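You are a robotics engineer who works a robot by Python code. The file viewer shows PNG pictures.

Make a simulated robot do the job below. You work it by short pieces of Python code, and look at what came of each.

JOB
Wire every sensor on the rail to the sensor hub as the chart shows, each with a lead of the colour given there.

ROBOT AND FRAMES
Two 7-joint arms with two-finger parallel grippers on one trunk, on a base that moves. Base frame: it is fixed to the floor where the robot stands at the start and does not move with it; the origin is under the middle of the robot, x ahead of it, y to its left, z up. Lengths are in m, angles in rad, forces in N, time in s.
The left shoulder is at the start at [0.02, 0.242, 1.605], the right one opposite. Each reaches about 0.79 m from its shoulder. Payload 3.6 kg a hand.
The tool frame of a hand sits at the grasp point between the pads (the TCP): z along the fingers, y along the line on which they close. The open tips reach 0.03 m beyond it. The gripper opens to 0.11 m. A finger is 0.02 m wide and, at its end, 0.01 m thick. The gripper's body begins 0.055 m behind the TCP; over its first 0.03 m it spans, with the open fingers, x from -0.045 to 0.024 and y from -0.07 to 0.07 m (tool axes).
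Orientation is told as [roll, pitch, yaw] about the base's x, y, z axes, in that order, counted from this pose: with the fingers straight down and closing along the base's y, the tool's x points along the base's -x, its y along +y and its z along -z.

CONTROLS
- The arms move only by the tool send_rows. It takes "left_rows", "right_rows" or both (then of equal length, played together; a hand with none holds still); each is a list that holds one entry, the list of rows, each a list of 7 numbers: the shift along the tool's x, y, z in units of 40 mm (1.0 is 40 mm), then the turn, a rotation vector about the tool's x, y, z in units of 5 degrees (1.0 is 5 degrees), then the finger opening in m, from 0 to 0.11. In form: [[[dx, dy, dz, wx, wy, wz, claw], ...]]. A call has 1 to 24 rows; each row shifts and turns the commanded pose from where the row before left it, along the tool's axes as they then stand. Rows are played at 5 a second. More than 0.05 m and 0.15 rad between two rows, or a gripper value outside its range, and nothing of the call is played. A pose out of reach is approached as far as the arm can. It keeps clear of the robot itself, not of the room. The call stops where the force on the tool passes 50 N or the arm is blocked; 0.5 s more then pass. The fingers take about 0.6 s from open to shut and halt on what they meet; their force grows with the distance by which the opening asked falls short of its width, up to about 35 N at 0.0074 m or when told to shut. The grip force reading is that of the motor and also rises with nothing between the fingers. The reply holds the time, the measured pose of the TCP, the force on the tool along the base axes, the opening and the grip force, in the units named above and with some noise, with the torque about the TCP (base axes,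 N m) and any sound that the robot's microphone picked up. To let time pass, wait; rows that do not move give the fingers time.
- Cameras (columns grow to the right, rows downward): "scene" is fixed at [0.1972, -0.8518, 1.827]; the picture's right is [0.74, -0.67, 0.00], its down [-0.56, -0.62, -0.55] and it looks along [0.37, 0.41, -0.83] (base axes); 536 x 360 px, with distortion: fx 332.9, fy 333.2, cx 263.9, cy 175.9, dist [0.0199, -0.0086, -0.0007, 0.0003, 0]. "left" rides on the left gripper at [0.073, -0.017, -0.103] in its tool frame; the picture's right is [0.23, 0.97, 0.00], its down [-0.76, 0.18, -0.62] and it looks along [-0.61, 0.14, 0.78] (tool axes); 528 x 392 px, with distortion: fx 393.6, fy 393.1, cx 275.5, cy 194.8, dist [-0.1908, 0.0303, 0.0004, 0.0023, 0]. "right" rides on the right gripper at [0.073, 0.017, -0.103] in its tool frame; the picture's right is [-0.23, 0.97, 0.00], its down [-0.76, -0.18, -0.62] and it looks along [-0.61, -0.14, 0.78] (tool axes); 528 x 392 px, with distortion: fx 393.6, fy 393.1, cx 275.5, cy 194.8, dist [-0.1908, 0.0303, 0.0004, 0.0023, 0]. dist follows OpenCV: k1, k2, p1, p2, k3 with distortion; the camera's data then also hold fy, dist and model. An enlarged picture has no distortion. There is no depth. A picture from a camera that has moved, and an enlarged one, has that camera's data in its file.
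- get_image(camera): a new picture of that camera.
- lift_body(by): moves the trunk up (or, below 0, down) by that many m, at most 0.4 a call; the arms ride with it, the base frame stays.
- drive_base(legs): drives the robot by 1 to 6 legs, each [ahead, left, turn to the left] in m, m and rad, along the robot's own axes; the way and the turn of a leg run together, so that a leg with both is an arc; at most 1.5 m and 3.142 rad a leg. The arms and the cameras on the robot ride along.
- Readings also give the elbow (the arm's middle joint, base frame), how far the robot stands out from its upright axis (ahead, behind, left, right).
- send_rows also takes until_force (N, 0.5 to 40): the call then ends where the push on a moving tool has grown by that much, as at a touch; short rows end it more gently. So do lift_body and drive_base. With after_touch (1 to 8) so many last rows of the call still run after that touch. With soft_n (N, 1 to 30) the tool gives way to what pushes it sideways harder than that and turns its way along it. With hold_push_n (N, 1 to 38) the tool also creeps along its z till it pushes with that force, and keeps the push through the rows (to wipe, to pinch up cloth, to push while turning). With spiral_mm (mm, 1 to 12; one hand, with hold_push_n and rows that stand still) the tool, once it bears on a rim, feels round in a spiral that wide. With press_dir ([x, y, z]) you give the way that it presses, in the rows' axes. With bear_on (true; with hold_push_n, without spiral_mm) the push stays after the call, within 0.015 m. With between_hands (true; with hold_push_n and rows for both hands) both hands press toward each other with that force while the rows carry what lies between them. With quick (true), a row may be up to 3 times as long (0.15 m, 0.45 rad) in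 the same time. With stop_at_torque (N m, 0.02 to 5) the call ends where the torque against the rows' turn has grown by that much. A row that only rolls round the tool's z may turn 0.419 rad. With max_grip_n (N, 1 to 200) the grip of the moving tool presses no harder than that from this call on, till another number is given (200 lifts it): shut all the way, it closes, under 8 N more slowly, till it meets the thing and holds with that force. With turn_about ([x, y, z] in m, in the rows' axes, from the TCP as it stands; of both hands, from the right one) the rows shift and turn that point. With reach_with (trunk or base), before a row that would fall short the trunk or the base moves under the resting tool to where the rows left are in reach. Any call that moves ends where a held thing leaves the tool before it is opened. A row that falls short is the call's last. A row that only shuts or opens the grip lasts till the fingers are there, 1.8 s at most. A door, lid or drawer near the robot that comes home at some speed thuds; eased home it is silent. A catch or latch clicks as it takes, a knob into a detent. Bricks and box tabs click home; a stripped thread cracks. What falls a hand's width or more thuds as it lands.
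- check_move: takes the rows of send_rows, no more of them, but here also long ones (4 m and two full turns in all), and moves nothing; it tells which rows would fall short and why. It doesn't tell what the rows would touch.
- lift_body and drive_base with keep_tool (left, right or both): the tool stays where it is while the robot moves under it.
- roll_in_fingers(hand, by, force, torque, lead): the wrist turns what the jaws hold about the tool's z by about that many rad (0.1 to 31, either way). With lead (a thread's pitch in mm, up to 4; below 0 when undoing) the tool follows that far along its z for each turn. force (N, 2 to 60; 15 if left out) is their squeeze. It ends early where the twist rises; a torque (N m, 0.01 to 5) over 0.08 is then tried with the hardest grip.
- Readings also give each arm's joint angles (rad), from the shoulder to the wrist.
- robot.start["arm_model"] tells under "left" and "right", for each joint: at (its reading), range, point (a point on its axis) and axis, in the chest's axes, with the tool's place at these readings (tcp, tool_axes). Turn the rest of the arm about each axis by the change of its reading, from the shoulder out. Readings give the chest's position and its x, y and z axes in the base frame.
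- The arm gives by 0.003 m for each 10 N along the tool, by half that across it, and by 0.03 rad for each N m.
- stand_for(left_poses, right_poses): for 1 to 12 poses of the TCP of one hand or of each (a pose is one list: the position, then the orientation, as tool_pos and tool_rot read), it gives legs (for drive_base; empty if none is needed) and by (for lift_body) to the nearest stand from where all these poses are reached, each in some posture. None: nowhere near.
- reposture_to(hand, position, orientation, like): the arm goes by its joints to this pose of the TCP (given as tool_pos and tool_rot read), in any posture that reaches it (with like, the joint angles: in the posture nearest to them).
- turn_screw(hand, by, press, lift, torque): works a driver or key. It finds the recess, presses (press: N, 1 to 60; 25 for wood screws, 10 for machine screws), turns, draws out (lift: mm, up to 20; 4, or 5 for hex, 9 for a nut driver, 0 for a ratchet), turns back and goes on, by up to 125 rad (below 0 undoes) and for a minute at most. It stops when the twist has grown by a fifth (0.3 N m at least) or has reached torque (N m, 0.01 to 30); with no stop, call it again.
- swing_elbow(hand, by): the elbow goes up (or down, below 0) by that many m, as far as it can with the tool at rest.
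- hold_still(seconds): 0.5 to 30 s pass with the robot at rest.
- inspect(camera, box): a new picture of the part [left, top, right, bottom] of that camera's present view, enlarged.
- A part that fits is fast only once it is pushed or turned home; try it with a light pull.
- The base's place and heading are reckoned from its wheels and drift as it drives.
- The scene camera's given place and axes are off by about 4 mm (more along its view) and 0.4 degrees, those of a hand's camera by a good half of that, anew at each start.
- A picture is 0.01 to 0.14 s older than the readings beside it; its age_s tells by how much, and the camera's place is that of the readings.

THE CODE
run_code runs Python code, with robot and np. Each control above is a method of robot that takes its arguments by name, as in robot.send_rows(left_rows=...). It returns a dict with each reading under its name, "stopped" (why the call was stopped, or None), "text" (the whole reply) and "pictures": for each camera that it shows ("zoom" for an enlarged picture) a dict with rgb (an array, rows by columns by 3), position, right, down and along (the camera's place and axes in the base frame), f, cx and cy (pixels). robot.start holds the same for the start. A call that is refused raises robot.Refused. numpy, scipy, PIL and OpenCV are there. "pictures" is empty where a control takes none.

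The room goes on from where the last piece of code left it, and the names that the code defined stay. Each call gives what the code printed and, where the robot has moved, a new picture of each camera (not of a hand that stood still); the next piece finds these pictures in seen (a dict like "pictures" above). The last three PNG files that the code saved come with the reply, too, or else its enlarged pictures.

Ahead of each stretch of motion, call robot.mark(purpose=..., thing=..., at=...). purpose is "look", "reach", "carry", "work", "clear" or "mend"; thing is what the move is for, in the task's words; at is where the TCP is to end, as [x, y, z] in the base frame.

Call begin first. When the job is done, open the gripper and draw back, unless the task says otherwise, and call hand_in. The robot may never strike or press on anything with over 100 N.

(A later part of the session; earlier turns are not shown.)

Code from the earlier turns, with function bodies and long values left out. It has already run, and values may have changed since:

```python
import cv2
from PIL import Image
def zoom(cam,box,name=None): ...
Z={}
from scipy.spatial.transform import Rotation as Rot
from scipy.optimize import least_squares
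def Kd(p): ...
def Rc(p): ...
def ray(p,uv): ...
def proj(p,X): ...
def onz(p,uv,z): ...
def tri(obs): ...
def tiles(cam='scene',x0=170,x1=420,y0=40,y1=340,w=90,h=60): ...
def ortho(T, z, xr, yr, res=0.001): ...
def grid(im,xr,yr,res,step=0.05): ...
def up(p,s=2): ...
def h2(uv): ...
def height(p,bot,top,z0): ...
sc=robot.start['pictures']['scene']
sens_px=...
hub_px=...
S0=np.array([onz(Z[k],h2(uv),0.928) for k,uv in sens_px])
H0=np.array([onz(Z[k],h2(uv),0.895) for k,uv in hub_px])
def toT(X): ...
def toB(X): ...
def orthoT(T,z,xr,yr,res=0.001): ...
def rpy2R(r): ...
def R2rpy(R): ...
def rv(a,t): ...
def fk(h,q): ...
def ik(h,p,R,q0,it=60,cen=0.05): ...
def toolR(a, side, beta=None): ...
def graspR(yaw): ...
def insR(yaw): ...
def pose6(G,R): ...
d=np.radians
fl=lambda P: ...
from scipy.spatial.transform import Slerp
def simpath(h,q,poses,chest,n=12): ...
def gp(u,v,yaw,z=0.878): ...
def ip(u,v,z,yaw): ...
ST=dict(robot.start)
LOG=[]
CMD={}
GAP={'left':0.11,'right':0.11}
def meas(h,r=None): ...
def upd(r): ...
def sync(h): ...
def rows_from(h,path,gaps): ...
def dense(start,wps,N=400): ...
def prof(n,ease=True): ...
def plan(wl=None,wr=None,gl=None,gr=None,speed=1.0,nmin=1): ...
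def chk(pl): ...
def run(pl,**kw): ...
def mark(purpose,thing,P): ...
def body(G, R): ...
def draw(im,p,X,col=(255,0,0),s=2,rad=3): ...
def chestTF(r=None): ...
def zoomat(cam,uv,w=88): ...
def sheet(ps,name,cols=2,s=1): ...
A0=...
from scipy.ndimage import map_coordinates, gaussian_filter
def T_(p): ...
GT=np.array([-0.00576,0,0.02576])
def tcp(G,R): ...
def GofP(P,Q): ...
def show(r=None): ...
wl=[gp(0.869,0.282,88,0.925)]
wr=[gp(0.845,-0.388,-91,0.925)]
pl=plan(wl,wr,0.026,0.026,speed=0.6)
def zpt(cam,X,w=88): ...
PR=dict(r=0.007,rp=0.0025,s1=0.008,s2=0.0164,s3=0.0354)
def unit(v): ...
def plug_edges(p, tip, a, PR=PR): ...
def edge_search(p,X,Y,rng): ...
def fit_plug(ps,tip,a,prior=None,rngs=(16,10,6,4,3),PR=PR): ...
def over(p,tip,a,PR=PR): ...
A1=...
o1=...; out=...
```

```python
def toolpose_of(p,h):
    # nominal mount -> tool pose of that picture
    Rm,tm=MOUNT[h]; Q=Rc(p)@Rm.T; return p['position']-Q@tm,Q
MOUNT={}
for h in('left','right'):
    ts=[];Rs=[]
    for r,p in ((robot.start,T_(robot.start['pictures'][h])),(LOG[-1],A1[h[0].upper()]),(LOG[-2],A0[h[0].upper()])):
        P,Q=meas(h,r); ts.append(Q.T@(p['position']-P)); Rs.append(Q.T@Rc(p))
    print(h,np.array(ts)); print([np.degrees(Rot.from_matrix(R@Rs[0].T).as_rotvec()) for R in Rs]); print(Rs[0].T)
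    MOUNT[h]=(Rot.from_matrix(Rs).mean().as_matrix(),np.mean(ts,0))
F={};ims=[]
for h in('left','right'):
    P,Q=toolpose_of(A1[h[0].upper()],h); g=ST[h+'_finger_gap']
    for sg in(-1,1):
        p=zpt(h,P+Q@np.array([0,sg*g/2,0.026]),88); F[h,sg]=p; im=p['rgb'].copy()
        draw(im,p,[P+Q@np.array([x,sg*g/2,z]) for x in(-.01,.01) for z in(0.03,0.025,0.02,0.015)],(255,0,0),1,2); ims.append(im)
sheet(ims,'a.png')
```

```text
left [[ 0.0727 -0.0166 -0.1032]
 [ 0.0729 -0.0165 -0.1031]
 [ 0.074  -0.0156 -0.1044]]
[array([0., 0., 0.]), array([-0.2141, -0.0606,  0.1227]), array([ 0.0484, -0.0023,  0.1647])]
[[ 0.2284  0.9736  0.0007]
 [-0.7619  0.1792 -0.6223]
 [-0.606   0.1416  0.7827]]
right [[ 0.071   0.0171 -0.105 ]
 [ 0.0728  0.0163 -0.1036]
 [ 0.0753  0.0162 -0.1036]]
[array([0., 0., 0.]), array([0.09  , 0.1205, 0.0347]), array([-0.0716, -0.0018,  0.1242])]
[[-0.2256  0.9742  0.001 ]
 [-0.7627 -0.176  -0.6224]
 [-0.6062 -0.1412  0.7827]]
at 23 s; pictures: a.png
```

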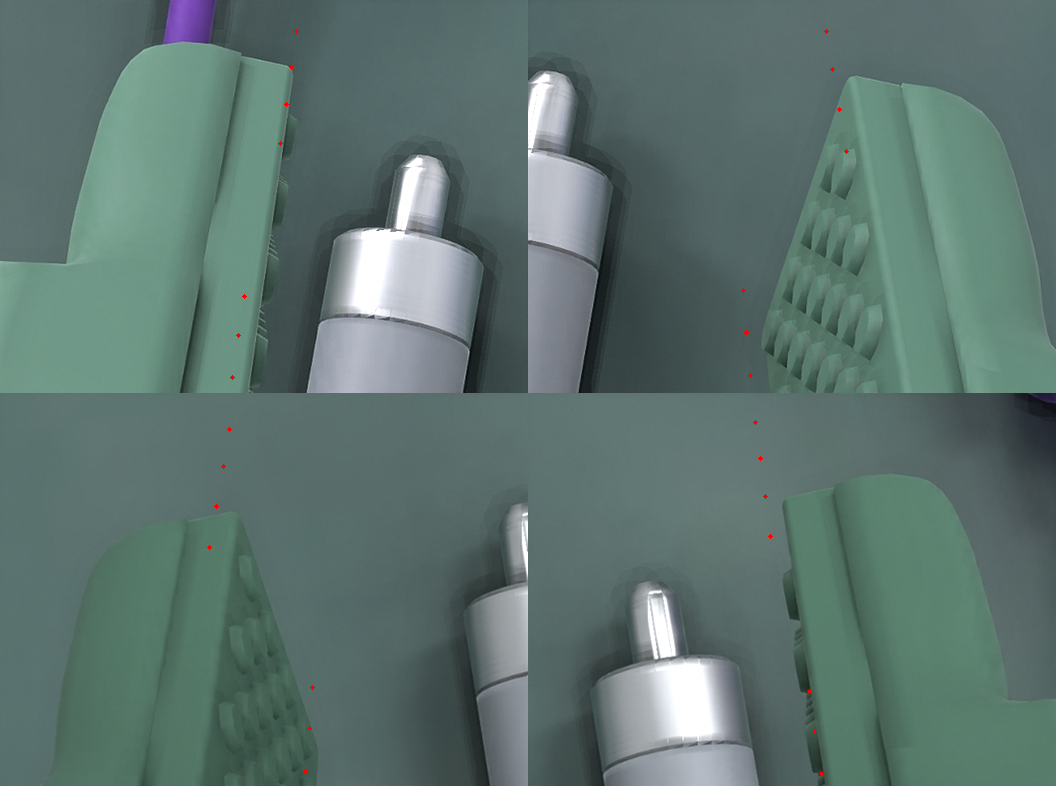

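```python
GT0=GT.copy()
aL=unit([0.037,1,0]); aR=unit([-0.029,-1,0])
cfL=np.array([0.8721,0.3124,0])-aL*0.0084; cfR=np.array([0.8470,-0.4185,0])-aR*0.0084
GL=cfL-aL*(0.0205-0.0034); GR=cfR-aR*(0.0205-0.0043)
yL=np.degrees(np.arctan2(aL[1],aL[0])); yR=np.degrees(np.arctan2(aR[1],aR[0]))
# the camera sees the fingers' middle a little off: left +1.0 mm, right +1.2 mm in tool y
GL=GL-graspR(d(yL))[:,1]*0.001; GR=GR-graspR(d(yR))[:,1]*0.0012
print(GL,GR,yL,yR)
wl=[gp(GL[0],GL[1],yL,0.868)]; wr=[gp(GR[0],GR[1],yR,0.868)]
mark('reach','first grey lead',gp(GL[0],GL[1],yL,0.856)[0])
r=run(plan(wl,wr,0.025,0.025,speed=0.4)); show()
r=run(plan([gp(GL[0],GL[1],yL,0.845)],[gp(GR[0],GR[1],yR,0.845)],nmin=12),until_force=3.0); print(r['text'][:300]); show()
```

```text
[0.8702 0.287  0.    ] [ 0.8489 -0.3939  0.    ] 87.88102276520884 -91.6611120451899
left G [0.8706 0.2862 0.87  ] err mm [ 0.5 -0.8  2. ] deg [0.  0.  0.3] F [-0.7, -0.7, 0.3] gap 0.026 0.1 q [ 1.48  0.28 -2.15  1.17  1.82 -1.94  0.1 ] el [0.7  0.31 1.2 ]
right G [ 0.8479 -0.3947  0.8694] err mm [-0.9 -0.7  1.3] deg [-0.2  0.1  0. ] F [-0.2, 0.4, 0.1] gap 0.0258 0.0 q [ 1.45  0.58 -2.06  1.3   1.65 -1.91  0.02] el [ 0.67 -0.39  1.2 ]
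t 23.9 stopped None chest [0.381 0.003 1.266]
STOP stopped in row 7 (left hand): the force on the tool changed by as much as was asked; the commanded pose now lies on the row's line, as far along as the tool got
clock: 25.9
left_tool_pos: [0.9073, -0.0942, 0.881]
left_tool_rot: [-0.001, 0.786, -2.012]
left_wrist_force: [-0.3, 0.4, -0.6]
left_wrist_torque: [0.02, -0.02, -0.01]
left_finger_gap: 0.026
left_grasp_force: 0.1
left_joint angles: [1.456, 0.271, -2.145, 1.143, 1.799, -1.918, 0.082]
left_elbow: [0.76
left G [0.8705 0.288  0.8587] err mm [0. 0. 0.] deg [0. 0. 0.] F [-0.3, 0.4, -0.6] gap 0.026 0.1 q [ 1.46  0.27 -2.14  1.14  1.8  -1.92  0.08] el [0.7  0.31 1.19]
right G [ 0.8462 -0.393   0.8592] err mm [0. 0. 0.] deg [0. 0. 0.] F [0.2, 0.5, 1.1] gap 0.0258 0.1 q [ 1.42  0.56 -2.06  1.28  1.63 -1.89  0.01] el [ 0.66 -0.38  1.19]
t 25.9 stopped stopped in row 7 (left hand): the force on the tool changed by as much as was asked; the commanded pose now lies on the row's line, as far along as the tool got chest [0.381 0.003 1.266]
at 26 s; pictures: scene, right, left
```

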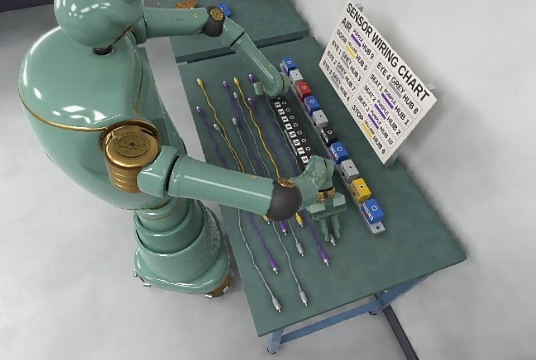

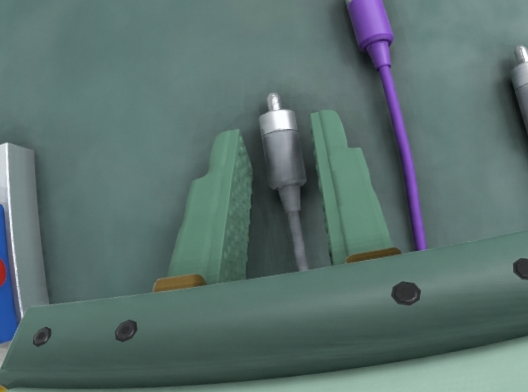

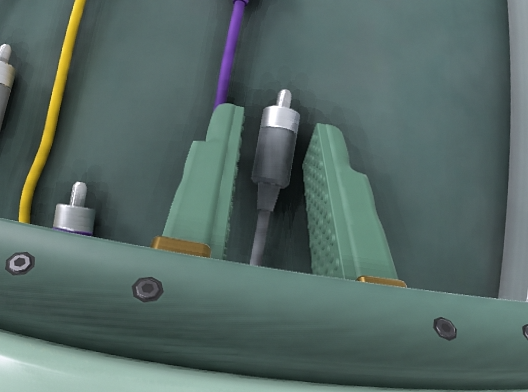

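```python
A2={'lp':zpt('left',[0.871,0.293,0.857],170),'rp':zpt('right',[0.848,-0.399,0.857],170)}
# free the plug's proportions on these near views
def fit_shape(p,tip,a):
    PRx=dict(PR)
    for rng in(8,4,3):
        X,Y,K=plug_edges(p,tip,a,PRx); e,n,ok=edge_search(p,X,Y,rng)
        def res(x):
            P2=dict(PRx,s1=PRx['s1']+x[0]*1e-3,rp=PRx['rp']+x[1]*1e-3); aa=unit(a+np.array([x[5],0,0])*0.03)
            X,_,_=plug_edges(p,tip+x[2:5]*1e-3,aa,P2); return ((proj(p,X)-e)*n).sum(1)*ok
        x=least_squares(res,np.zeros(6),loss='cauchy').x
        PRx=dict(PRx,s1=PRx['s1']+x[0]*1e-3,rp=PRx['rp']+x[1]*1e-3); tip=tip+x[2:5]*1e-3; a=unit(a+np.array([x[5],0,0])*0.03)
    return PRx,tip,a
ims=[]
for k,t0,a0,h in(('lp',[0.8715,0.310,0.865],aL,'left'),('rp',[0.846,-0.416,0.862],aR,'right')):
    p=A2[k]; t,a,q=fit_plug([p],t0,a0,prior=lambda t,a:[a[2]*300],rngs=(30,16,10,6,4,3)); print(k,t,a,q,p['position'],p['position'][2]-t[2])
    print(fit_shape(p,t,a)); ims.append(over(p,t,a))
sheet(ims,'a.png',s=1.5)
```

```text
lp [0.871  0.3103 0.8676] [ 0.0363  0.9993 -0.0003] [0.9] [0.8515 0.2535 1.008 ] 0.14035810045836272
({'r': 0.007, 'rp': np.float64(0.002567028770621263), 's1': np.float64(0.008725067252925049), 's2': 0.0164, 's3': 0.0354}, array([0.871 , 0.3103, 0.8676]), array([ 0.0359,  0.9994, -0.0003]))
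rp [ 0.8458 -0.4144  0.8622] [-0.0308 -0.9995 -0.0004] [0.84] [ 0.8321 -0.3569  1.006 ] 0.14383725095016442
({'r': 0.007, 'rp': np.float64(0.0016458535487608237), 's1': np.float64(0.00878398471988929), 's2': 0.0164, 's3': 0.0354}, array([ 0.846 , -0.4144,  0.8623]), array([-0.0235, -0.9997, -0.0004]))
at 26 s; pictures: a.png
```

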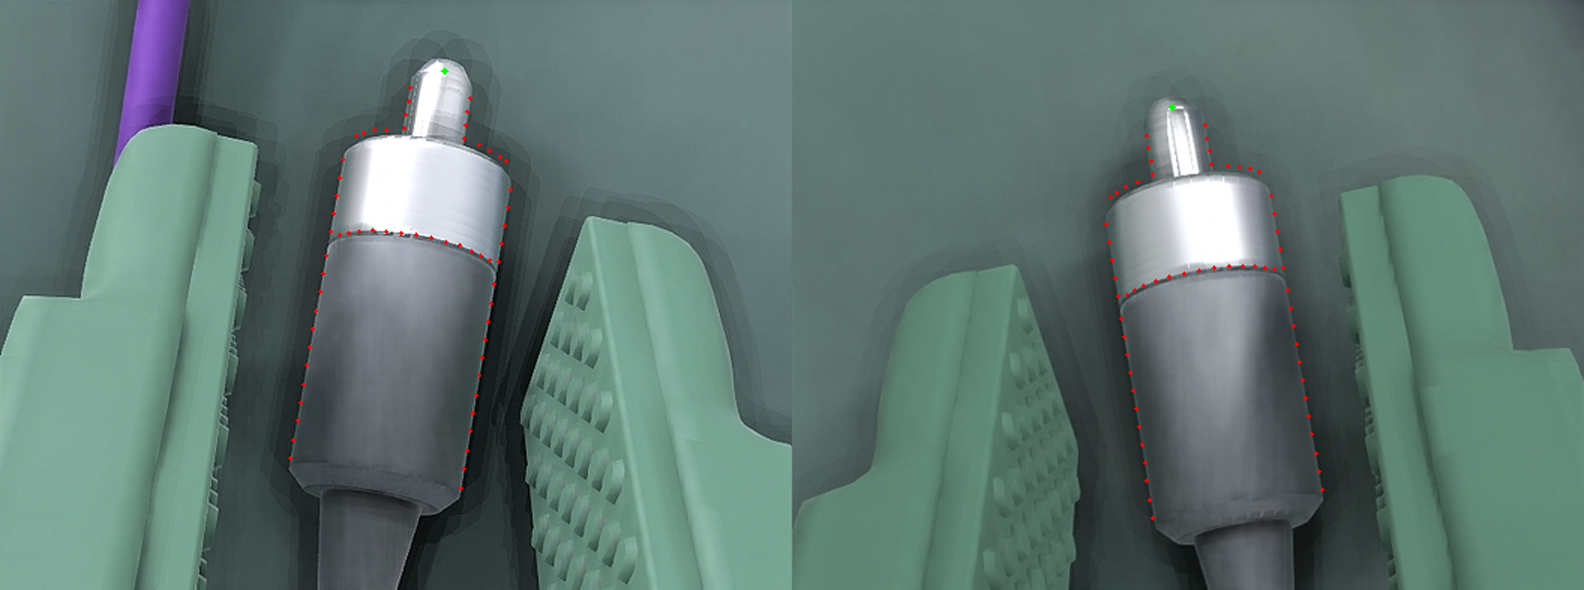

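```python
def gpose(h,dz=0,dv=(0,0,0)):
    P,Q=CMD[h]; return (P+np.array([0,0,dz])+np.array(dv),Q)
CMD['left']=gp(GL[0],GL[1],yL,0.858); CMD['right']=gp(GR[0],GR[1],yR,0.8585)
r=run(plan(None,[gpose('right',-0.008)],nmin=6),until_force=3.0); show()
pl=plan([gpose('left',0.0003)],[gpose('right',0.0003)],0.0,0.0,nmin=4)
r=run(pl); show()
```

```text
STOP stopped in row 5 (right hand): the force on the tool changed by as much as was asked; the commanded pose now lies on the row's line, as far along as the tool got
left G [0.8708 0.2879 0.8585] err mm [0.7 1.  0.5] deg [0.  0.  0.3] F [-0.5, 0.8, -0.1] gap 0.026 0.1 q [ 1.45  0.27 -2.14  1.14  1.8  -1.92  0.08] el [0.7  0.3  1.19]
right G [ 0.8479 -0.3931  0.8556] err mm [0. 0. 0.] deg [0. 0. 0.] F [-0.9, 0.1, 2.1] gap 0.0256 0.0 q [ 1.42  0.55 -2.06  1.26  1.63 -1.88  0.  ] el [ 0.67 -0.38  1.19]
t 27.4 stopped stopped in row 5 (right hand): the force on the tool changed by as much as was asked; the commanded pose now lies on the row's line, as far along as the tool got chest [0.381 0.003 1.266]
left G [0.8711 0.2873 0.8601] err mm [1.  0.3 1.8] deg [0.  0.1 0.1] F [0.1, 0.3, -0.5] gap 0.0126 35.6 q [ 1.46  0.27 -2.14  1.14  1.8  -1.92  0.08] el [0.7  0.3  1.19]
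right G [ 0.8463 -0.3945  0.8564] err mm [-1.6 -1.4  0.5] deg [0.  0.  0.1] F [-0.4, 0.3, -0.2] gap 0.0125 34.9 q [ 1.42  0.56 -2.06  1.27  1.63 -1.89  0.01] el [ 0.66 -0.38  1.19]
t 28.8 stopped None chest [0.381 0.003 1.266]
at 29 s; pictures: scene, right, left
```

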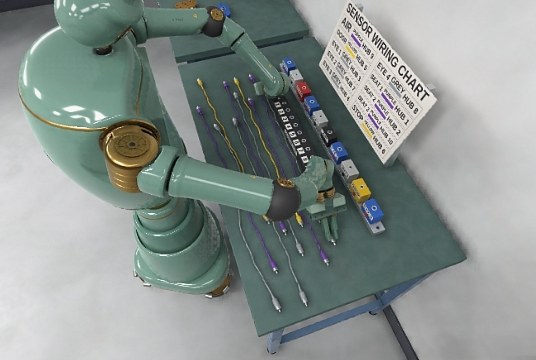

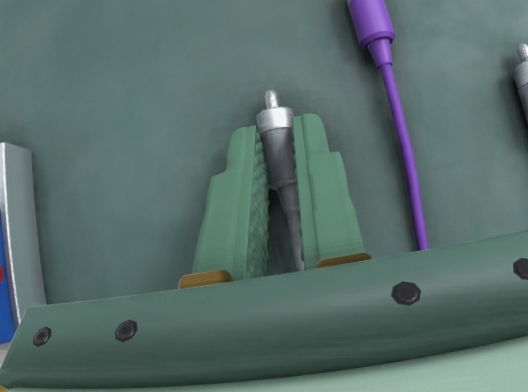

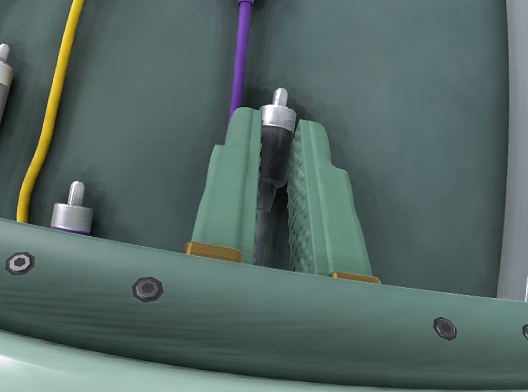

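```python
HB={'left':[236,78,324,143],'right':[230,80,318,145]}
A3={h:T_(zoom(h,HB[h])) for h in HB}
sheet([A3['left'],A3['right']],'a.png',s=1.8)
```

```text
at 29 s; pictures: a.png
```

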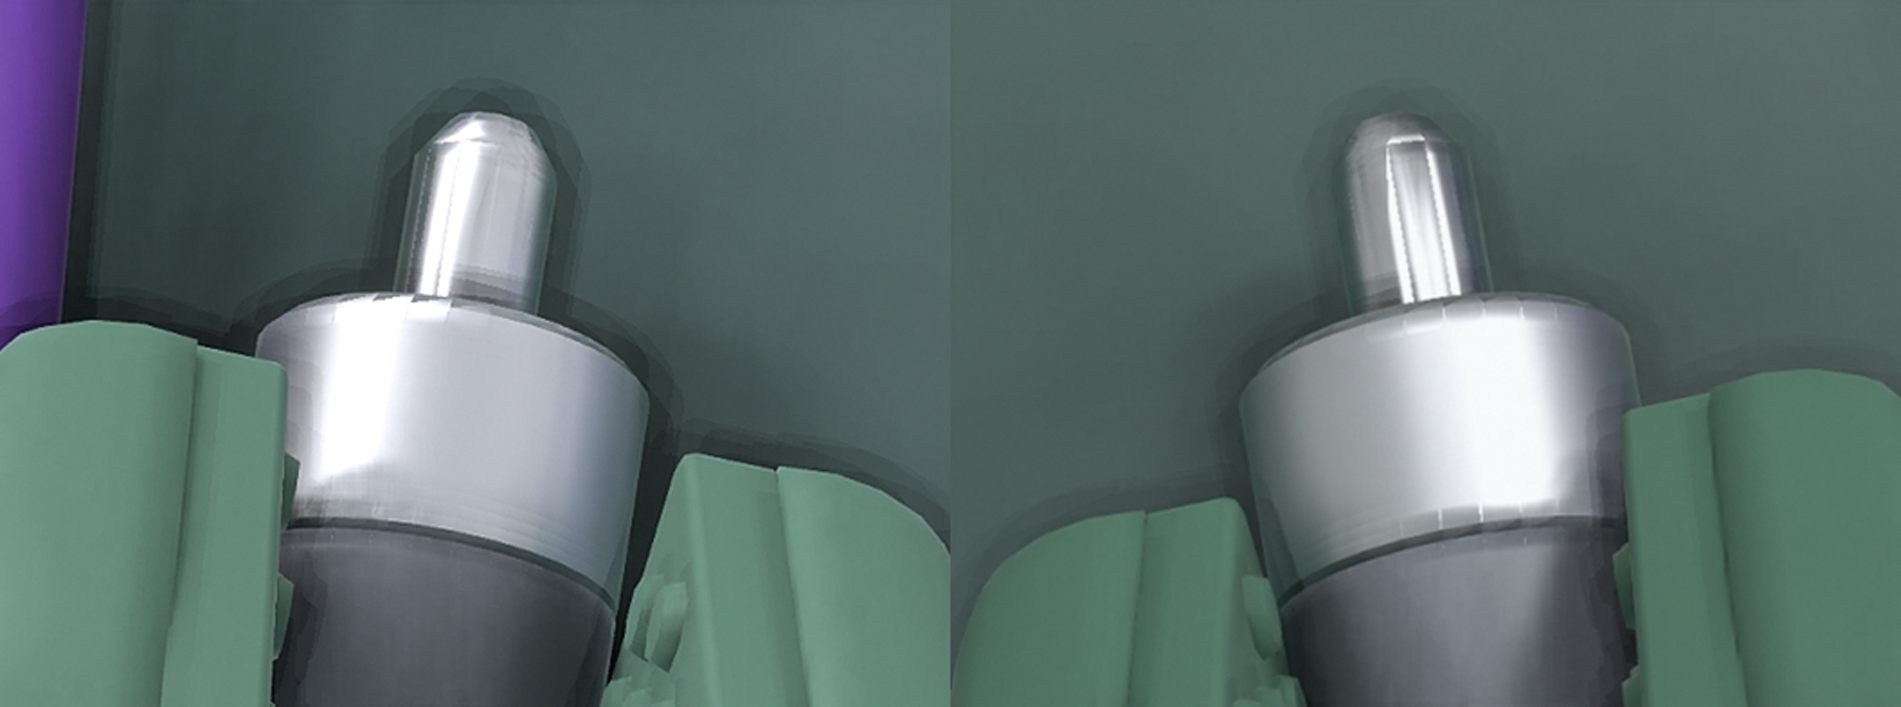

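```python
for h,s in(('left',1),('right',-1)):
    rt=unit([0.017*s,0.073,0]); al=unit([-0.6063,0.1412*s,0.7826]); al=unit(al-rt*(rt@al))
    MOUNT[h]=(np.stack([rt,np.cross(al,rt),al],1),np.array([0.073,-0.017*s,-0.103]))
CMD['right']=gp(GR[0],GR[1],yR,0.8562)
def run(pl,**kw):
    n=len(next(iter(pl.values()))[0]); k=int(np.ceil(n/24)); cuts=np.linspace(0,n,k+1).round().astype(int)
    for a,b in zip(cuts[:-1],cuts[1:]):
        args={h+'_rows':[rows_from(h,v[0][a:b],v[1][a:b])] for h,v in pl.items()}
        old=dict(CMD)
        r=upd(robot.send_rows(**args,**kw))
        for h,v in pl.items(): CMD[h]=v[0][b-1]; GAP[h]=v[1][b-1]
        if r['stopped']:
            print('STOP',r['stopped'])
            for h,v in pl.items():
                pts=[old[h]]+v[0][a:b]; M=meas(h)[0]; best=None
                for (P0,Q0),(P1,Q1) in zip(pts[:-1],pts[1:]):
                    dd=P1-P0; t=np.clip((M-P0)@dd/max(dd@dd,1e-12),0,1); e=np.linalg.norm(P0+t*dd-M)
                    if best is None or e<best[0]: best=(e,P0+t*dd,Slerp([0,1],Rot.from_matrix([Q0,Q1]))(t).as_matrix())
                if best[0]<0.005: CMD[h]=(best[1],best[2])
                else: sync(h)
            break
    return r
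def between(Ra,Rb,t): return Slerp([0,1],Rot.from_matrix([Ra,Rb]))(t).as_matrix()
def at(G,R): return tcp(G,R),R
RL=insR(d(-25)); RR=insR(d(25)); QL=CMD['left'][1]; QR=CMD['right'][1]
wl=[at((0.865,0.283,0.905),QL),at((0.82,0.27,1.03),between(QL,RL,0.35)),at((0.81,0.27,1.05),between(QL,RL,0.65))]
wr=[at((0.845,-0.385,0.905),QR),at((0.80,-0.18,1.03),between(QR,RR,0.35)),at((0.77,0.0,1.05),between(QR,RR,0.65))]
pl=plan(wl,wr,speed=0.7); chk(pl)
for h,w in(('left',wl),('right',wr)):
    P,Q=w[-1]; print(P+Q@MOUNT[h][1],Q@MOUNT[h][0][:,2],'wrist',P-0.19*Q[:,2])
```

```text
n 17 every row is in reach
[0.7071 0.3226 1.1486] [ 0.731  -0.3903 -0.5597] wrist [0.7357 0.2824 1.2523]
[ 0.667  -0.0511  1.1493] [ 0.7334  0.3785 -0.5647] wrist [ 0.6977 -0.0124  1.253 ]
at 29 s; pictures: scene
```

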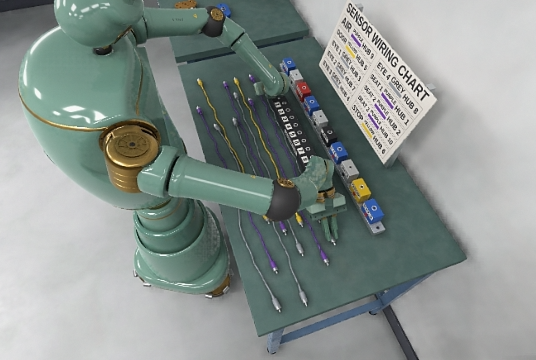

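```python
mark('carry','grey lead for EYE 1 and hub 3',ip(1.0,0.35,0.95,-25)[0])
r=run(pl); show()
Image.fromarray(up(zoom('scene',[180,30,400,260]))).save('a.png')
```

```text
left G [0.8108 0.2699 1.0528] err mm [ 0.6 -0.2  2.8] deg [-0.1 -0.3  0.4] F [0.0, 0.1, -0.2] gap 0.0126 34.5 q [ 1.86  1.12 -1.85  2.15  1.74 -1.48  0.67] el [0.56 0.51 1.29]
right G [ 0.7685 -0.0004  1.0517] err mm [-1.4 -0.4  1.8] deg [ 0.   0.3 -0.1] F [-0.6, 0.4, -0.2] gap 0.0125 35.3 q [ 1.86  0.27 -1.8   2.    1.82 -1.6   1.41] el [ 0.71 -0.29  1.32]
t 32.6 stopped None chest [0.381 0.003 1.266]
at 33 s; pictures: scene, right, left, a.png
```

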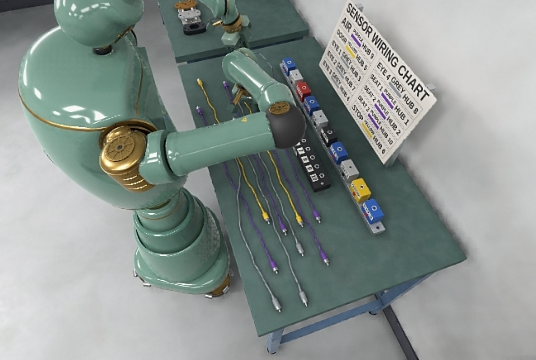

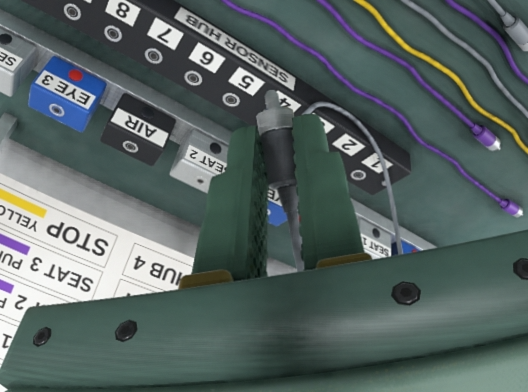

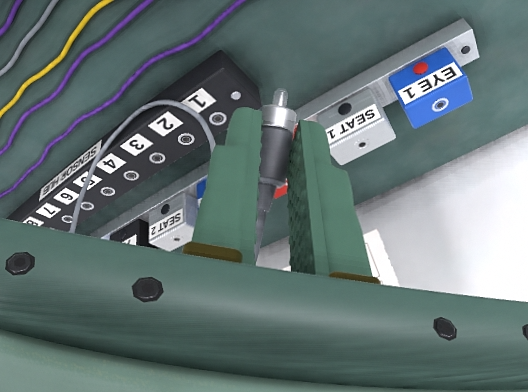

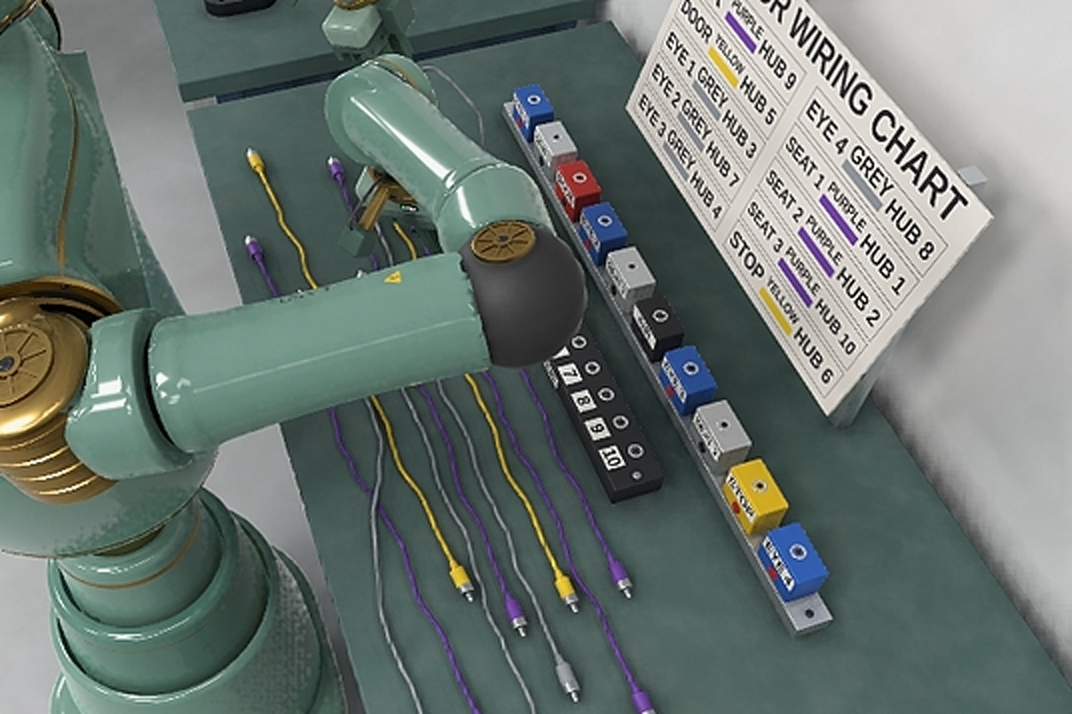

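```python
SN=['EYE1','SEAT1','DOOR','EYE2','SEAT2','AIR','EYE3','SEAT3','STOP','EYE4']
SOCK={}
for i,n in enumerate(SN): SOCK[n]=np.array([1.010-0.015*i/9,0.350-0.72*i/9,0.911])
for i in range(10): SOCK['H%d'%(i+1)]=np.array([0.916-0.0075*i/9,0.168-0.04*i,0.875])
def rectp(p,X,half=0.02,res=0.0002):
    k=np.arange(-half,half+1e-9,res); U,V=np.meshgrid(-k,-k,indexing='ij')
    P=np.stack([X[0]+U.ravel(),X[1]+V.ravel(),np.full(U.size,X[2])],1); uv=proj(p,P).astype(np.float32).reshape(U.shape+(2,))
    return cv2.remap(p['rgb'],uv[...,0],uv[...,1],cv2.INTER_LINEAR)
def full(h): return T_(robot.get_image(camera=h)['pictures'][h])
B0={h:full(h) for h in('left','right')}
print('loop',tri([(B0['left'],(160,101)),(B0['right'],(328,104))]))
ims=[]
for h in B0:
    im=up(B0[h]); draw(im,B0[h],list(SOCK.values()),rad=3); ims.append(im)
sheet(ims,'a.png',1)
```

```text
loop (array([0.8968, 0.1106, 0.8311]), [0.0013, 0.0013])
at 33 s; pictures: a.png
```

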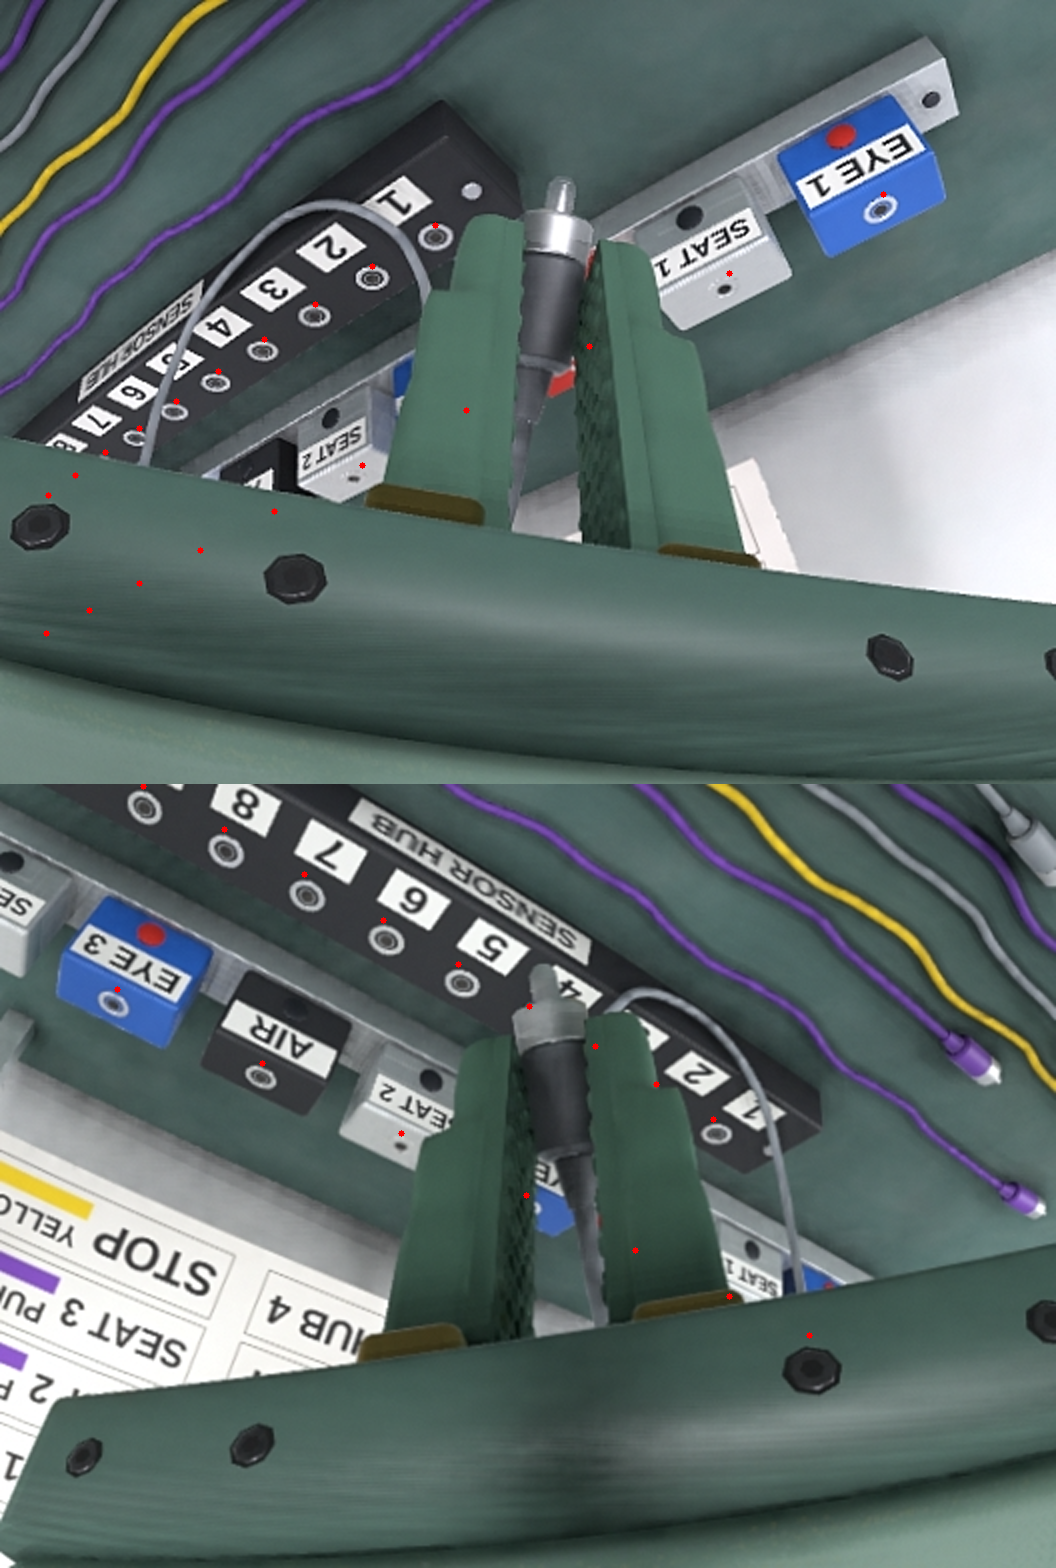

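```python
def circ(X,r,n=48):
    t=np.linspace(0,2*np.pi,n,endpoint=False); f=lambda t: X+r*np.stack([np.cos(t),np.sin(t),0*t],1)
    return f(t),f(t+0.03)
def find_hole(p,X,half=0.012):
    res=0.0002; im=rectp(p,X,half+0.009,res).astype(np.float32).mean(2)
    k=np.arange(-45,46)*res; rr=np.hypot(*np.meshgrid(k,k)); best=None
    t1=np.where(rr<0.0031,0,np.where(rr<0.0039,0.6,np.where(rr<0.0056,0.15,np.where(rr<0.0081,1,0.15)))).astype(np.float32)
    t2=np.where(rr<0.0032,0,1).astype(np.float32)
    for t in(t1,t2):
        c=cv2.matchTemplate(im,t,cv2.TM_CCOEFF_NORMED); _,v,_,loc=cv2.minMaxLoc(c)
        if best is None or v>best[0]: best=(v,loc)
    v,(cx,cy)=best; n0=(im.shape[0]-1)/2
    return np.array([X[0]-(cy+45-n0)*res,X[1]-(cx+45-n0)*res,X[2]]),v
def fit_ring(p,X,r0,rngs=(5,3,2.5)):
    X=np.array(X,float); r=r0
    for rng in rngs:
        A,B=circ(X,r,72); e,n,ok=edge_search(p,A,B,rng)
        f=lambda x:((proj(p,circ(X+np.r_[x[:2],0]*1e-3,r+x[2]*1e-3,72)[0])-e)*n).sum(1)*ok
        s=least_squares(f,np.zeros(3),loss='cauchy',f_scale=0.7); X=X+np.r_[s.x[:2],0]*1e-3; r+=s.x[2]*1e-3
    return X,r,float(np.mean(ok&(np.abs(f(s.x))<1)))
OBS=[]  # (view id, hand, name, unit ray in camera axes)
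VIEW={}
def add_view(h,tag,pic=None):
    p=full(h) if pic is None else pic; VIEW[tag]=dict(h=h,pic=p,pose=toolpose_of(p,h),cmd=CMD[h] if pic is None else None,read=meas(h) if pic is None else None)
def obs_sock(tag,name,p,X0=None,half=0.012):
    X,v=find_hole(p,SOCK[name] if X0 is None else X0,half)
    grey=name.startswith('SEAT'); Xr,r,q=fit_ring(p,X,0.0032 if grey else 0.0081)
    w=unit((Xr-p['position'])@Rc(p)); dist=np.linalg.norm(Xr-p['position'])
    im=p['rgb'].copy(); draw(im,p,circ(Xr,r,24)[0],(255,0,0),1,1); u=proj(p,Xr)[0].astype(int)
    print(tag,name,np.round(Xr,4),'r',round(r*1000,2),'match',round(v,2),'q',round(q,2))
    return dict(tag=tag,name=name,w=w,ang=r/dist,q=q,grey=grey),cv2.getRectSubPix(im,(260,200),(float(u[0]),float(u[1])))
ims=[]
for h,names in(('left',['EYE1','SEAT1','SEAT2','H1','H2','H3','H4','H5','H6']),('right',['H9','H8','H7','H6','H5','H1','EYE3','AIR'])):
    add_view(h,'B0'+h)
    for n in names:
        o,im=obs_sock('B0'+h,n,zpt(h,SOCK[n]),half=0.016); OBS.append(o); ims.append(im)
for tag,h,pic,lst in(('A0l','left',A0['L'],[('EYE1',A0['ls1']),('SEAT1',A0['ls2'])]),('A0r','right',A0['R'],[('EYE4',A0['rs'])]),('A1r','right',A1['R'],[('EYE4',A1['rs'])])):
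    add_view(h,tag,pic)
    for n,p in lst:
        o,im=obs_sock(tag,n,p); OBS.append(o); ims.append(im)
sheet(ims,'a.png',5)
```

```text
B0left EYE1 [1.0202 0.3462 0.911 ] r 8.29 match 0.83 q 1.0
B0left SEAT1 [1.0183 0.2632 0.911 ] r 3.35 match 0.91 q 1.0
B0left SEAT2 [1.0122 0.0143 0.911 ] r 3.37 match 0.88 q 1.0
B0left H1 [0.9233 0.1628 0.875 ] r 8.26 match 0.9 q 1.0
B0left H2 [0.9222 0.1215 0.875 ] r 8.25 match 0.91 q 1.0
B0left H3 [0.9213 0.0803 0.875 ] r 8.26 match 0.9 q 1.0
B0left H4 [0.9203 0.039  0.875 ] r 8.25 match 0.9 q 1.0
B0left H5 [ 0.9192 -0.0021  0.875 ] r 8.25 match 0.9 q 1.0
B0left H6 [ 0.9183 -0.0433  0.875 ] r 8.22 match 0.86 q 0.93
B0right H9 [ 0.9206 -0.1488  0.875 ] r 8.26 match 0.92 q 1.0
B0right H8 [ 0.9211 -0.1076  0.875 ] r 8.26 match 0.91 q 1.0
B0right H7 [ 0.9217 -0.0664  0.875 ] r 8.25 match 0.92 q 1.0
B0right H6 [ 0.9222 -0.0253  0.875 ] r 8.24 match 0.91 q 1.0
B0right H5 [0.9227 0.0158 0.875 ] r 8.24 match 0.93 q 1.0
B0right H1 [0.9248 0.1795 0.875 ] r 8.21 match 0.93 q 1.0
B0right EYE3 [ 1.013  -0.1299  0.911 ] r 8.3 match 0.84 q 1.0
B0right AIR [ 1.0139 -0.0472  0.911 ] r 8.3 match 0.89 q 1.0
A0l EYE1 [1.0118 0.3472 0.911 ] r 8.15 match 0.93 q 1.0
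A0l SEAT1 [1.0102 0.2655 0.911 ] r 3.32 match 0.92 q 1.0
A0r EYE4 [ 0.9959 -0.3692  0.911 ] r 8.1 match 0.93 q 1.0
A1r EYE4 [ 0.9963 -0.3681  0.911 ] r 8.12 match 0.88 q 1.0
at 33 s; pictures: a.png
```

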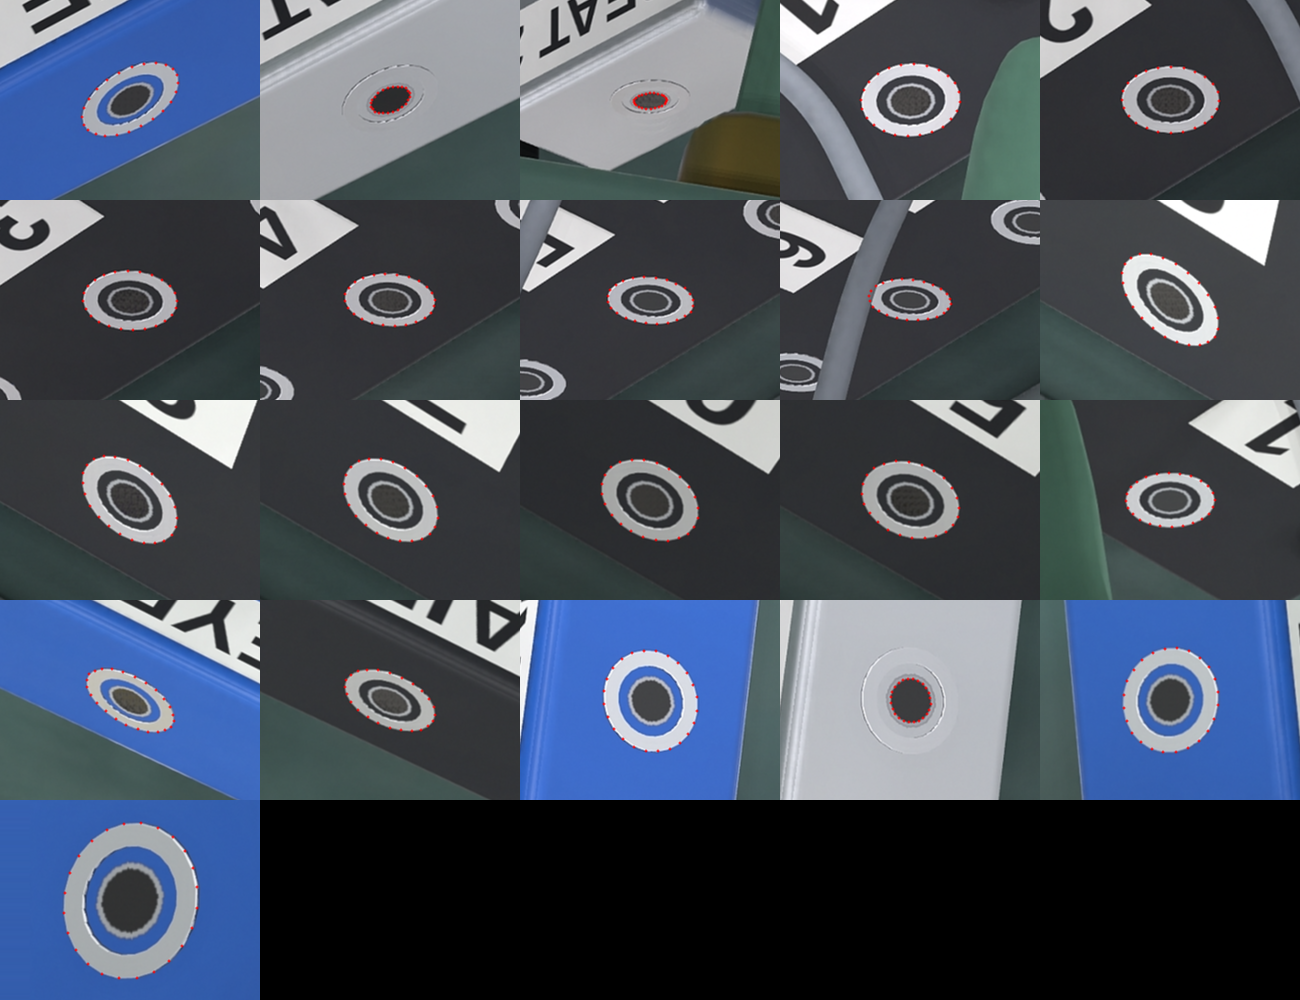

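```python
CAL={h:MOUNT[h] for h in MOUNT}; GEO=dict(rr=0.008,rh=0.00325)
def layout(g):
    S={}
    for i in range(10):
        S['H%d'%(i+1)]=np.array([g[0],g[1],g[2]])+np.array([np.sin(g[3]),np.cos(g[3]),0])*g[4]*(4.5-i)
        S[SN[i]]=np.array([g[5],g[6],g[7]])+np.array([np.sin(g[8]),np.cos(g[8]),0])*g[9]*(4.5-i)
    return S
def viewpose(v):
    Ps=[v['pose']]+([v['read']] if v['read'] else [])
    return np.mean([p[0] for p in Ps],0),Rot.from_matrix([p[1] for p in Ps]).mean().as_matrix(),len(Ps)
for i,(k,uv) in enumerate(sens_px+hub_px):
    n=(SN+['H%d'%(j+1) for j in range(10)])[i]; p=T_(Z[k]); X0=toT(np.r_[S0,H0][i])
    Xr,r,q=fit_ring(p,X0,0.0032 if n.startswith('SEAT') else 0.008,(3,2,2))
    OBS.append(dict(tag='scene',name=n,w=unit((Xr-p['position'])@Rc(p)),ang=None,q=q,grey=False))
SC0=T_(sc)
def BA(verbose=True):
    tags=[t for t in VIEW if any(o['tag']==t for o in OBS)]; VP={t:viewpose(VIEW[t]) for t in tags}
    g0=np.array([0.915,-0.01,0.882,0.015,0.04,1.005,-0.008,0.916,0.015,0.08,0.008,0.00325])
    def un(x):
        g=g0+x[:12]*1e-3; M={}
        for j,h in enumerate(('left','right')):
            m=x[12+6*j:18+6*j]; M[h]=(Rot.from_rotvec(m[3:]*1e-3).as_matrix()@MOUNT[h][0],MOUNT[h][1]+m[:3]*1e-3)
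        cams={'scene':(SC0['position']+x[24:27]*1e-3,Rot.from_rotvec(x[27:30]*1e-3).as_matrix()@Rc(SC0))}
        for j,t in enumerate(tags):
            e=x[30+6*j:36+6*j]; P=VP[t][0]+e[:3]*1e-3; Q=Rot.from_rotvec(e[3:]*1e-3).as_matrix()@VP[t][1]; Rm,tm=M[VIEW[t]['h']]
            cams[t]=(P+Q@tm,Q@Rm)
        return g,M,cams
    def res(x,parts=False):
        g,M,cams=un(x); S=layout(g); R=[]
        for o in OBS:
            C,Rr=cams[o['tag']]; Y=(S[o['name']]-C)@Rr; dist=np.linalg.norm(Y); e=Y/dist-o['w']
            R+=[e[0]/0.0003,e[1]/0.0003, 0 if o['ang'] is None else ((g[11] if o['grey'] else g[10])/dist-o['ang'])/(0.0003 if o['grey'] else 0.00015)]
        pr=[x[4]/0.3,x[9]/0.6,(x[3]-x[8])/3]+list(x[12:15]/2)+list(x[15:18]/4)+list(x[18:21]/2)+list(x[21:24]/4)+list(x[24:27]/15)+list(x[27:30]/20)
        for j,t in enumerate(tags):
            k=np.sqrt(VP[t][2]); pr+=list(x[30+6*j:33+6*j]/0.9*k)+list(x[33+6*j:36+6*j]/2.0*k)
        return (np.array(R),np.array(pr)) if parts else np.r_[R,pr]
    s=least_squares(res,np.zeros(30+6*len(tags)),loss='soft_l1'); g,M,cams=un(s.x)
    sd=np.sqrt(np.diag(np.linalg.inv(s.jac.T@s.jac)))
    if verbose:
        R,pr=res(s.x,True); print('rms',R.std(),np.abs(R).max(),'g',g,'\nsd',sd[:12].round(2),'\nmounts',s.x[12:24].round(1),'\nsd',sd[12:24].round(1),'\nscene',s.x[24:30].round(1)); print(s.x[30:].reshape(-1,6).round(1)[-8:])
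    SOCK.update(layout(g)); CAL.update(M); GEO.update(rr=g[10],rh=g[11],scene=cams['scene'],g=g)
    return cams
cams=BA()
```

```text
rms 0.17974944692862047 0.560562536724892 g [ 0.9135 -0.0098  0.8811  0.0189  0.04    1.0015 -0.0115  0.9173  0.0188  0.08    0.008   0.0032] 
sd [1.32 0.89 1.52 2.22 0.11 1.45 0.82 1.46 2.25 0.22 0.03 0.07] 
mounts [ 0.9  0.4  1.6 -0.1  2.8 -3.6  4.6 -1.1  0.3 -1.3 -2.8  2.7] 
sd [1.3 1.5 1.3 2.5 2.8 2.4 1.4 1.5 1.2 2.6 2.8 2.4] 
scene [ -4.7  -0.9  -1.   -5.9   0.3 -21.6]
[[ 0.2  0.1 -0.   0.1 -0.   0.3]
 [ 0.2 -0.3 -0.2  0.5  0.  -0.2]
 [-0.3  0.2  0.1  0.2  0.2  0.3]
 [-0.3  0.4 -0.2  0.3  0.3  0.3]
 [-0.1 -0.2  0.5 -0.  -0.3 -0.2]]
at 33 s; pictures: none, as the robot has not moved
```

```python
def intool(p,h):
    q=dict(p); Rm,tm=CAL[h]; q.update(position=tm,right=Rm[:,0],down=Rm[:,1],along=Rm[:,2]); return q
SH=dict(r=0.00737,rp=0.00262,s1=0.0100,ch=0.0005,s2=0.0180,s3=0.038,rt=0.0012)
def held_edges(p,tip,a,SH):
    C=p['position']; X=[];Y=[];K=[]
    w=C-tip; wp=w-a*(w@a); dist=np.linalg.norm(wp); e1=wp/dist; e2=np.cross(a,e1); near=np.sign(e2[1]*C[1])
    for rr,k in((SH['r'],0),(SH['rp'],1)):
        cs=rr/dist; sn=np.sqrt(1-cs*cs)
        for sg in(1,-1):
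            if k==1: ss=np.linspace(0.0028,0.0062,8)
            elif sg==near: ss=np.linspace(SH['s1']+.0006,SH['s1']+.0026,8)
            else: ss=np.r_[np.linspace(SH['s1']+.0006,SH['s2']-.001,10),np.linspace(SH['s2']+.001,SH['s2']+.006,5)]
            for s in ss:
                x=tip-a*s+rr*(cs*e1+sg*sn*e2); X.append(x);Y.append(x+a*0.0005);K.append(k)
    for s,rr,k,ts in((SH['s2'],SH['r'],2,np.linspace(-62,38,21)),(SH['s1'],SH['r'],3,np.r_[np.linspace(-60,-27,8),np.linspace(27,60,8)]),(0,SH['rt'],4,np.linspace(-40,40,5))):
        for t in np.radians(ts):
            f=lambda t: tip-a*s+rr*(np.cos(t)*e1+near*np.sin(t)*e2)
            X.append(f(t));Y.append(f(t+0.05));K.append(k)
    return np.array(X),np.array(Y),np.array(K)
def groove_search(p,X,Y,rng):
    u=proj(p,X); t=proj(p,Y)-u; t/=np.linalg.norm(t,axis=1)[:,None]; n=np.stack([-t[:,1],t[:,0]],1)
    ks=np.arange(-rng,rng+.01,0.5); g=p['sm'].mean(2); acc=0
    def smp(k):
        return np.mean([map_coordinates(g,[(u[:,None,1]+n[:,None,1]*k[None]+t[:,None,1]*o),(u[:,None,0]+n[:,None,0]*k[None]+t[:,None,0]*o)],order=1,mode='nearest') for o in(-3,0,3)],0)
    c=smp(ks); sc=np.minimum(smp(ks-4),smp(ks+4))-c+0.15*(smp(ks-4)+smp(ks+4)-2*c)
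    j=(sc*(1-0.4*(ks/rng)**2)).argmax(1); return u+n*ks[j][:,None],n,sc[np.arange(len(j)),j]>2
def fit_held(p,tip,a,SH=SH,free=False,rngs=(22,14,8,5,3,3),tiltsd=3.0):
    tip=np.array(tip,float); SH=dict(SH); b=np.arctan2(a[0],a[2]); ay=0.; b0=b
    for rng in rngs:
        A=lambda b,ay:unit([np.sin(b),ay,np.cos(b)])
        X,Y,K=held_edges(p,tip,A(b,ay),SH); e,n,ok=edge_search(p,X,Y,rng)
        if rng<=8:
            m=K==2; e[m],n[m],ok[m]=groove_search(p,X[m],Y[m],rng)
        def st(x):
            S2=dict(SH)
            if free and rng<=8: S2.update(s1=SH['s1']+x[5]*1e-3,s2=SH['s2']+x[6]*1e-3,rp=SH['rp']+x[7]*1e-3)
            bb=b+x[3]*0.02; aa=A(bb,ay+x[4]*0.02)
            return tip-A(b,ay)*0.012+x[:3]*1e-3+aa*0.012,aa,S2,bb
        def res(x):
            t,aa,S2,bb=st(x); rr=((proj(p,held_edges(p,t,aa,S2)[0])-e)*n).sum(1)*ok; k=max(rng/4,0.8)
            return np.r_[np.sign(rr)*k*np.sqrt(np.log1p((rr/k)**2)),aa[1]/0.01,(bb-b0)/d(tiltsd),x[5:]*0.01]
        x=least_squares(res,np.zeros(8),method='lm').x; tip,aa,SH,b=st(x); ay+=x[4]*0.02
    X,Y,K=held_edges(p,tip,aa,SH); rr=((proj(p,X)-e)*n).sum(1)
    im=p['rgb'].copy(); good=ok&(np.abs(rr)<1.2); draw(im,p,X[good],(255,0,0),1,1); 
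    if (~good).any(): draw(im,p,X[~good],(0,0,255),1,1)
    return tip,aa,SH,round(float(good.mean()),2),im
a45=unit([1,0,1]); ims=[]
B1={h:T_(zoom(h,HB[h])) for h in HB}
for h,px in(('left',(268,66)),('right',(252,66))):
    for p in(A3[h],B1[h]):
        p=intool(p,h); o,v=ray(p,px); s=-(o-GT)@unit([1,0,-1])/(v@unit([1,0,-1])); t0=o+v*s
        t,a,S2,q,im=fit_held(p,t0,a45,free=True); ims.append(im)
        print(h,t*1000,'beta',np.degrees(np.arctan2(a[0],a[2])).round(2),np.degrees(a[1]).round(2),{k:round(v*1000,2) for k,v in S2.items()},q,'along',(t-GT)@a45*1000,'up',(t-GT)@unit([1,0,-1])*1000)
sheet(ims,'a.png',2,1.3)
```

```text
left [17.291  -1.5018 36.1909] beta 46.0 -1.44 {'r': 7.37, 'rp': np.float64(2.61), 's1': np.float64(9.13), 'ch': 0.5, 's2': np.float64(16.8), 's3': 38.0, 'rt': 1.2} 0.83 along 23.675296664705506 up 8.923733540160711
left [11.6483  1.2939 49.6525] beta 47.62 0.29 {'r': 7.37, 'rp': np.float64(2.43), 's1': np.float64(9.45), 'ch': 0.5, 's2': np.float64(17.84), 's3': 38.0, 'rt': 1.2} 0.79 along 29.20409876118329 up -4.585052399812159
right [15.2225 -0.5415 43.9464] beta 46.51 -0.06 {'r': 7.37, 'rp': np.float64(1.99), 's1': np.float64(9.36), 'ch': 0.5, 's2': np.float64(17.51), 's3': 38.0, 'rt': 1.2} 0.9 along 27.696592743435023 up 1.9771205644185612
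right [15.5976 -0.4782 43.838 ] beta 48.59 0.23 {'r': 7.37, 'rp': np.float64(2.72), 's1': np.float64(9.41), 'ch': 0.5, 's2': np.float64(17.57), 's3': 38.0, 'rt': 1.2} 0.8 along 27.885193603326822 up 2.319077491745692
at 33 s; pictures: a.png
```

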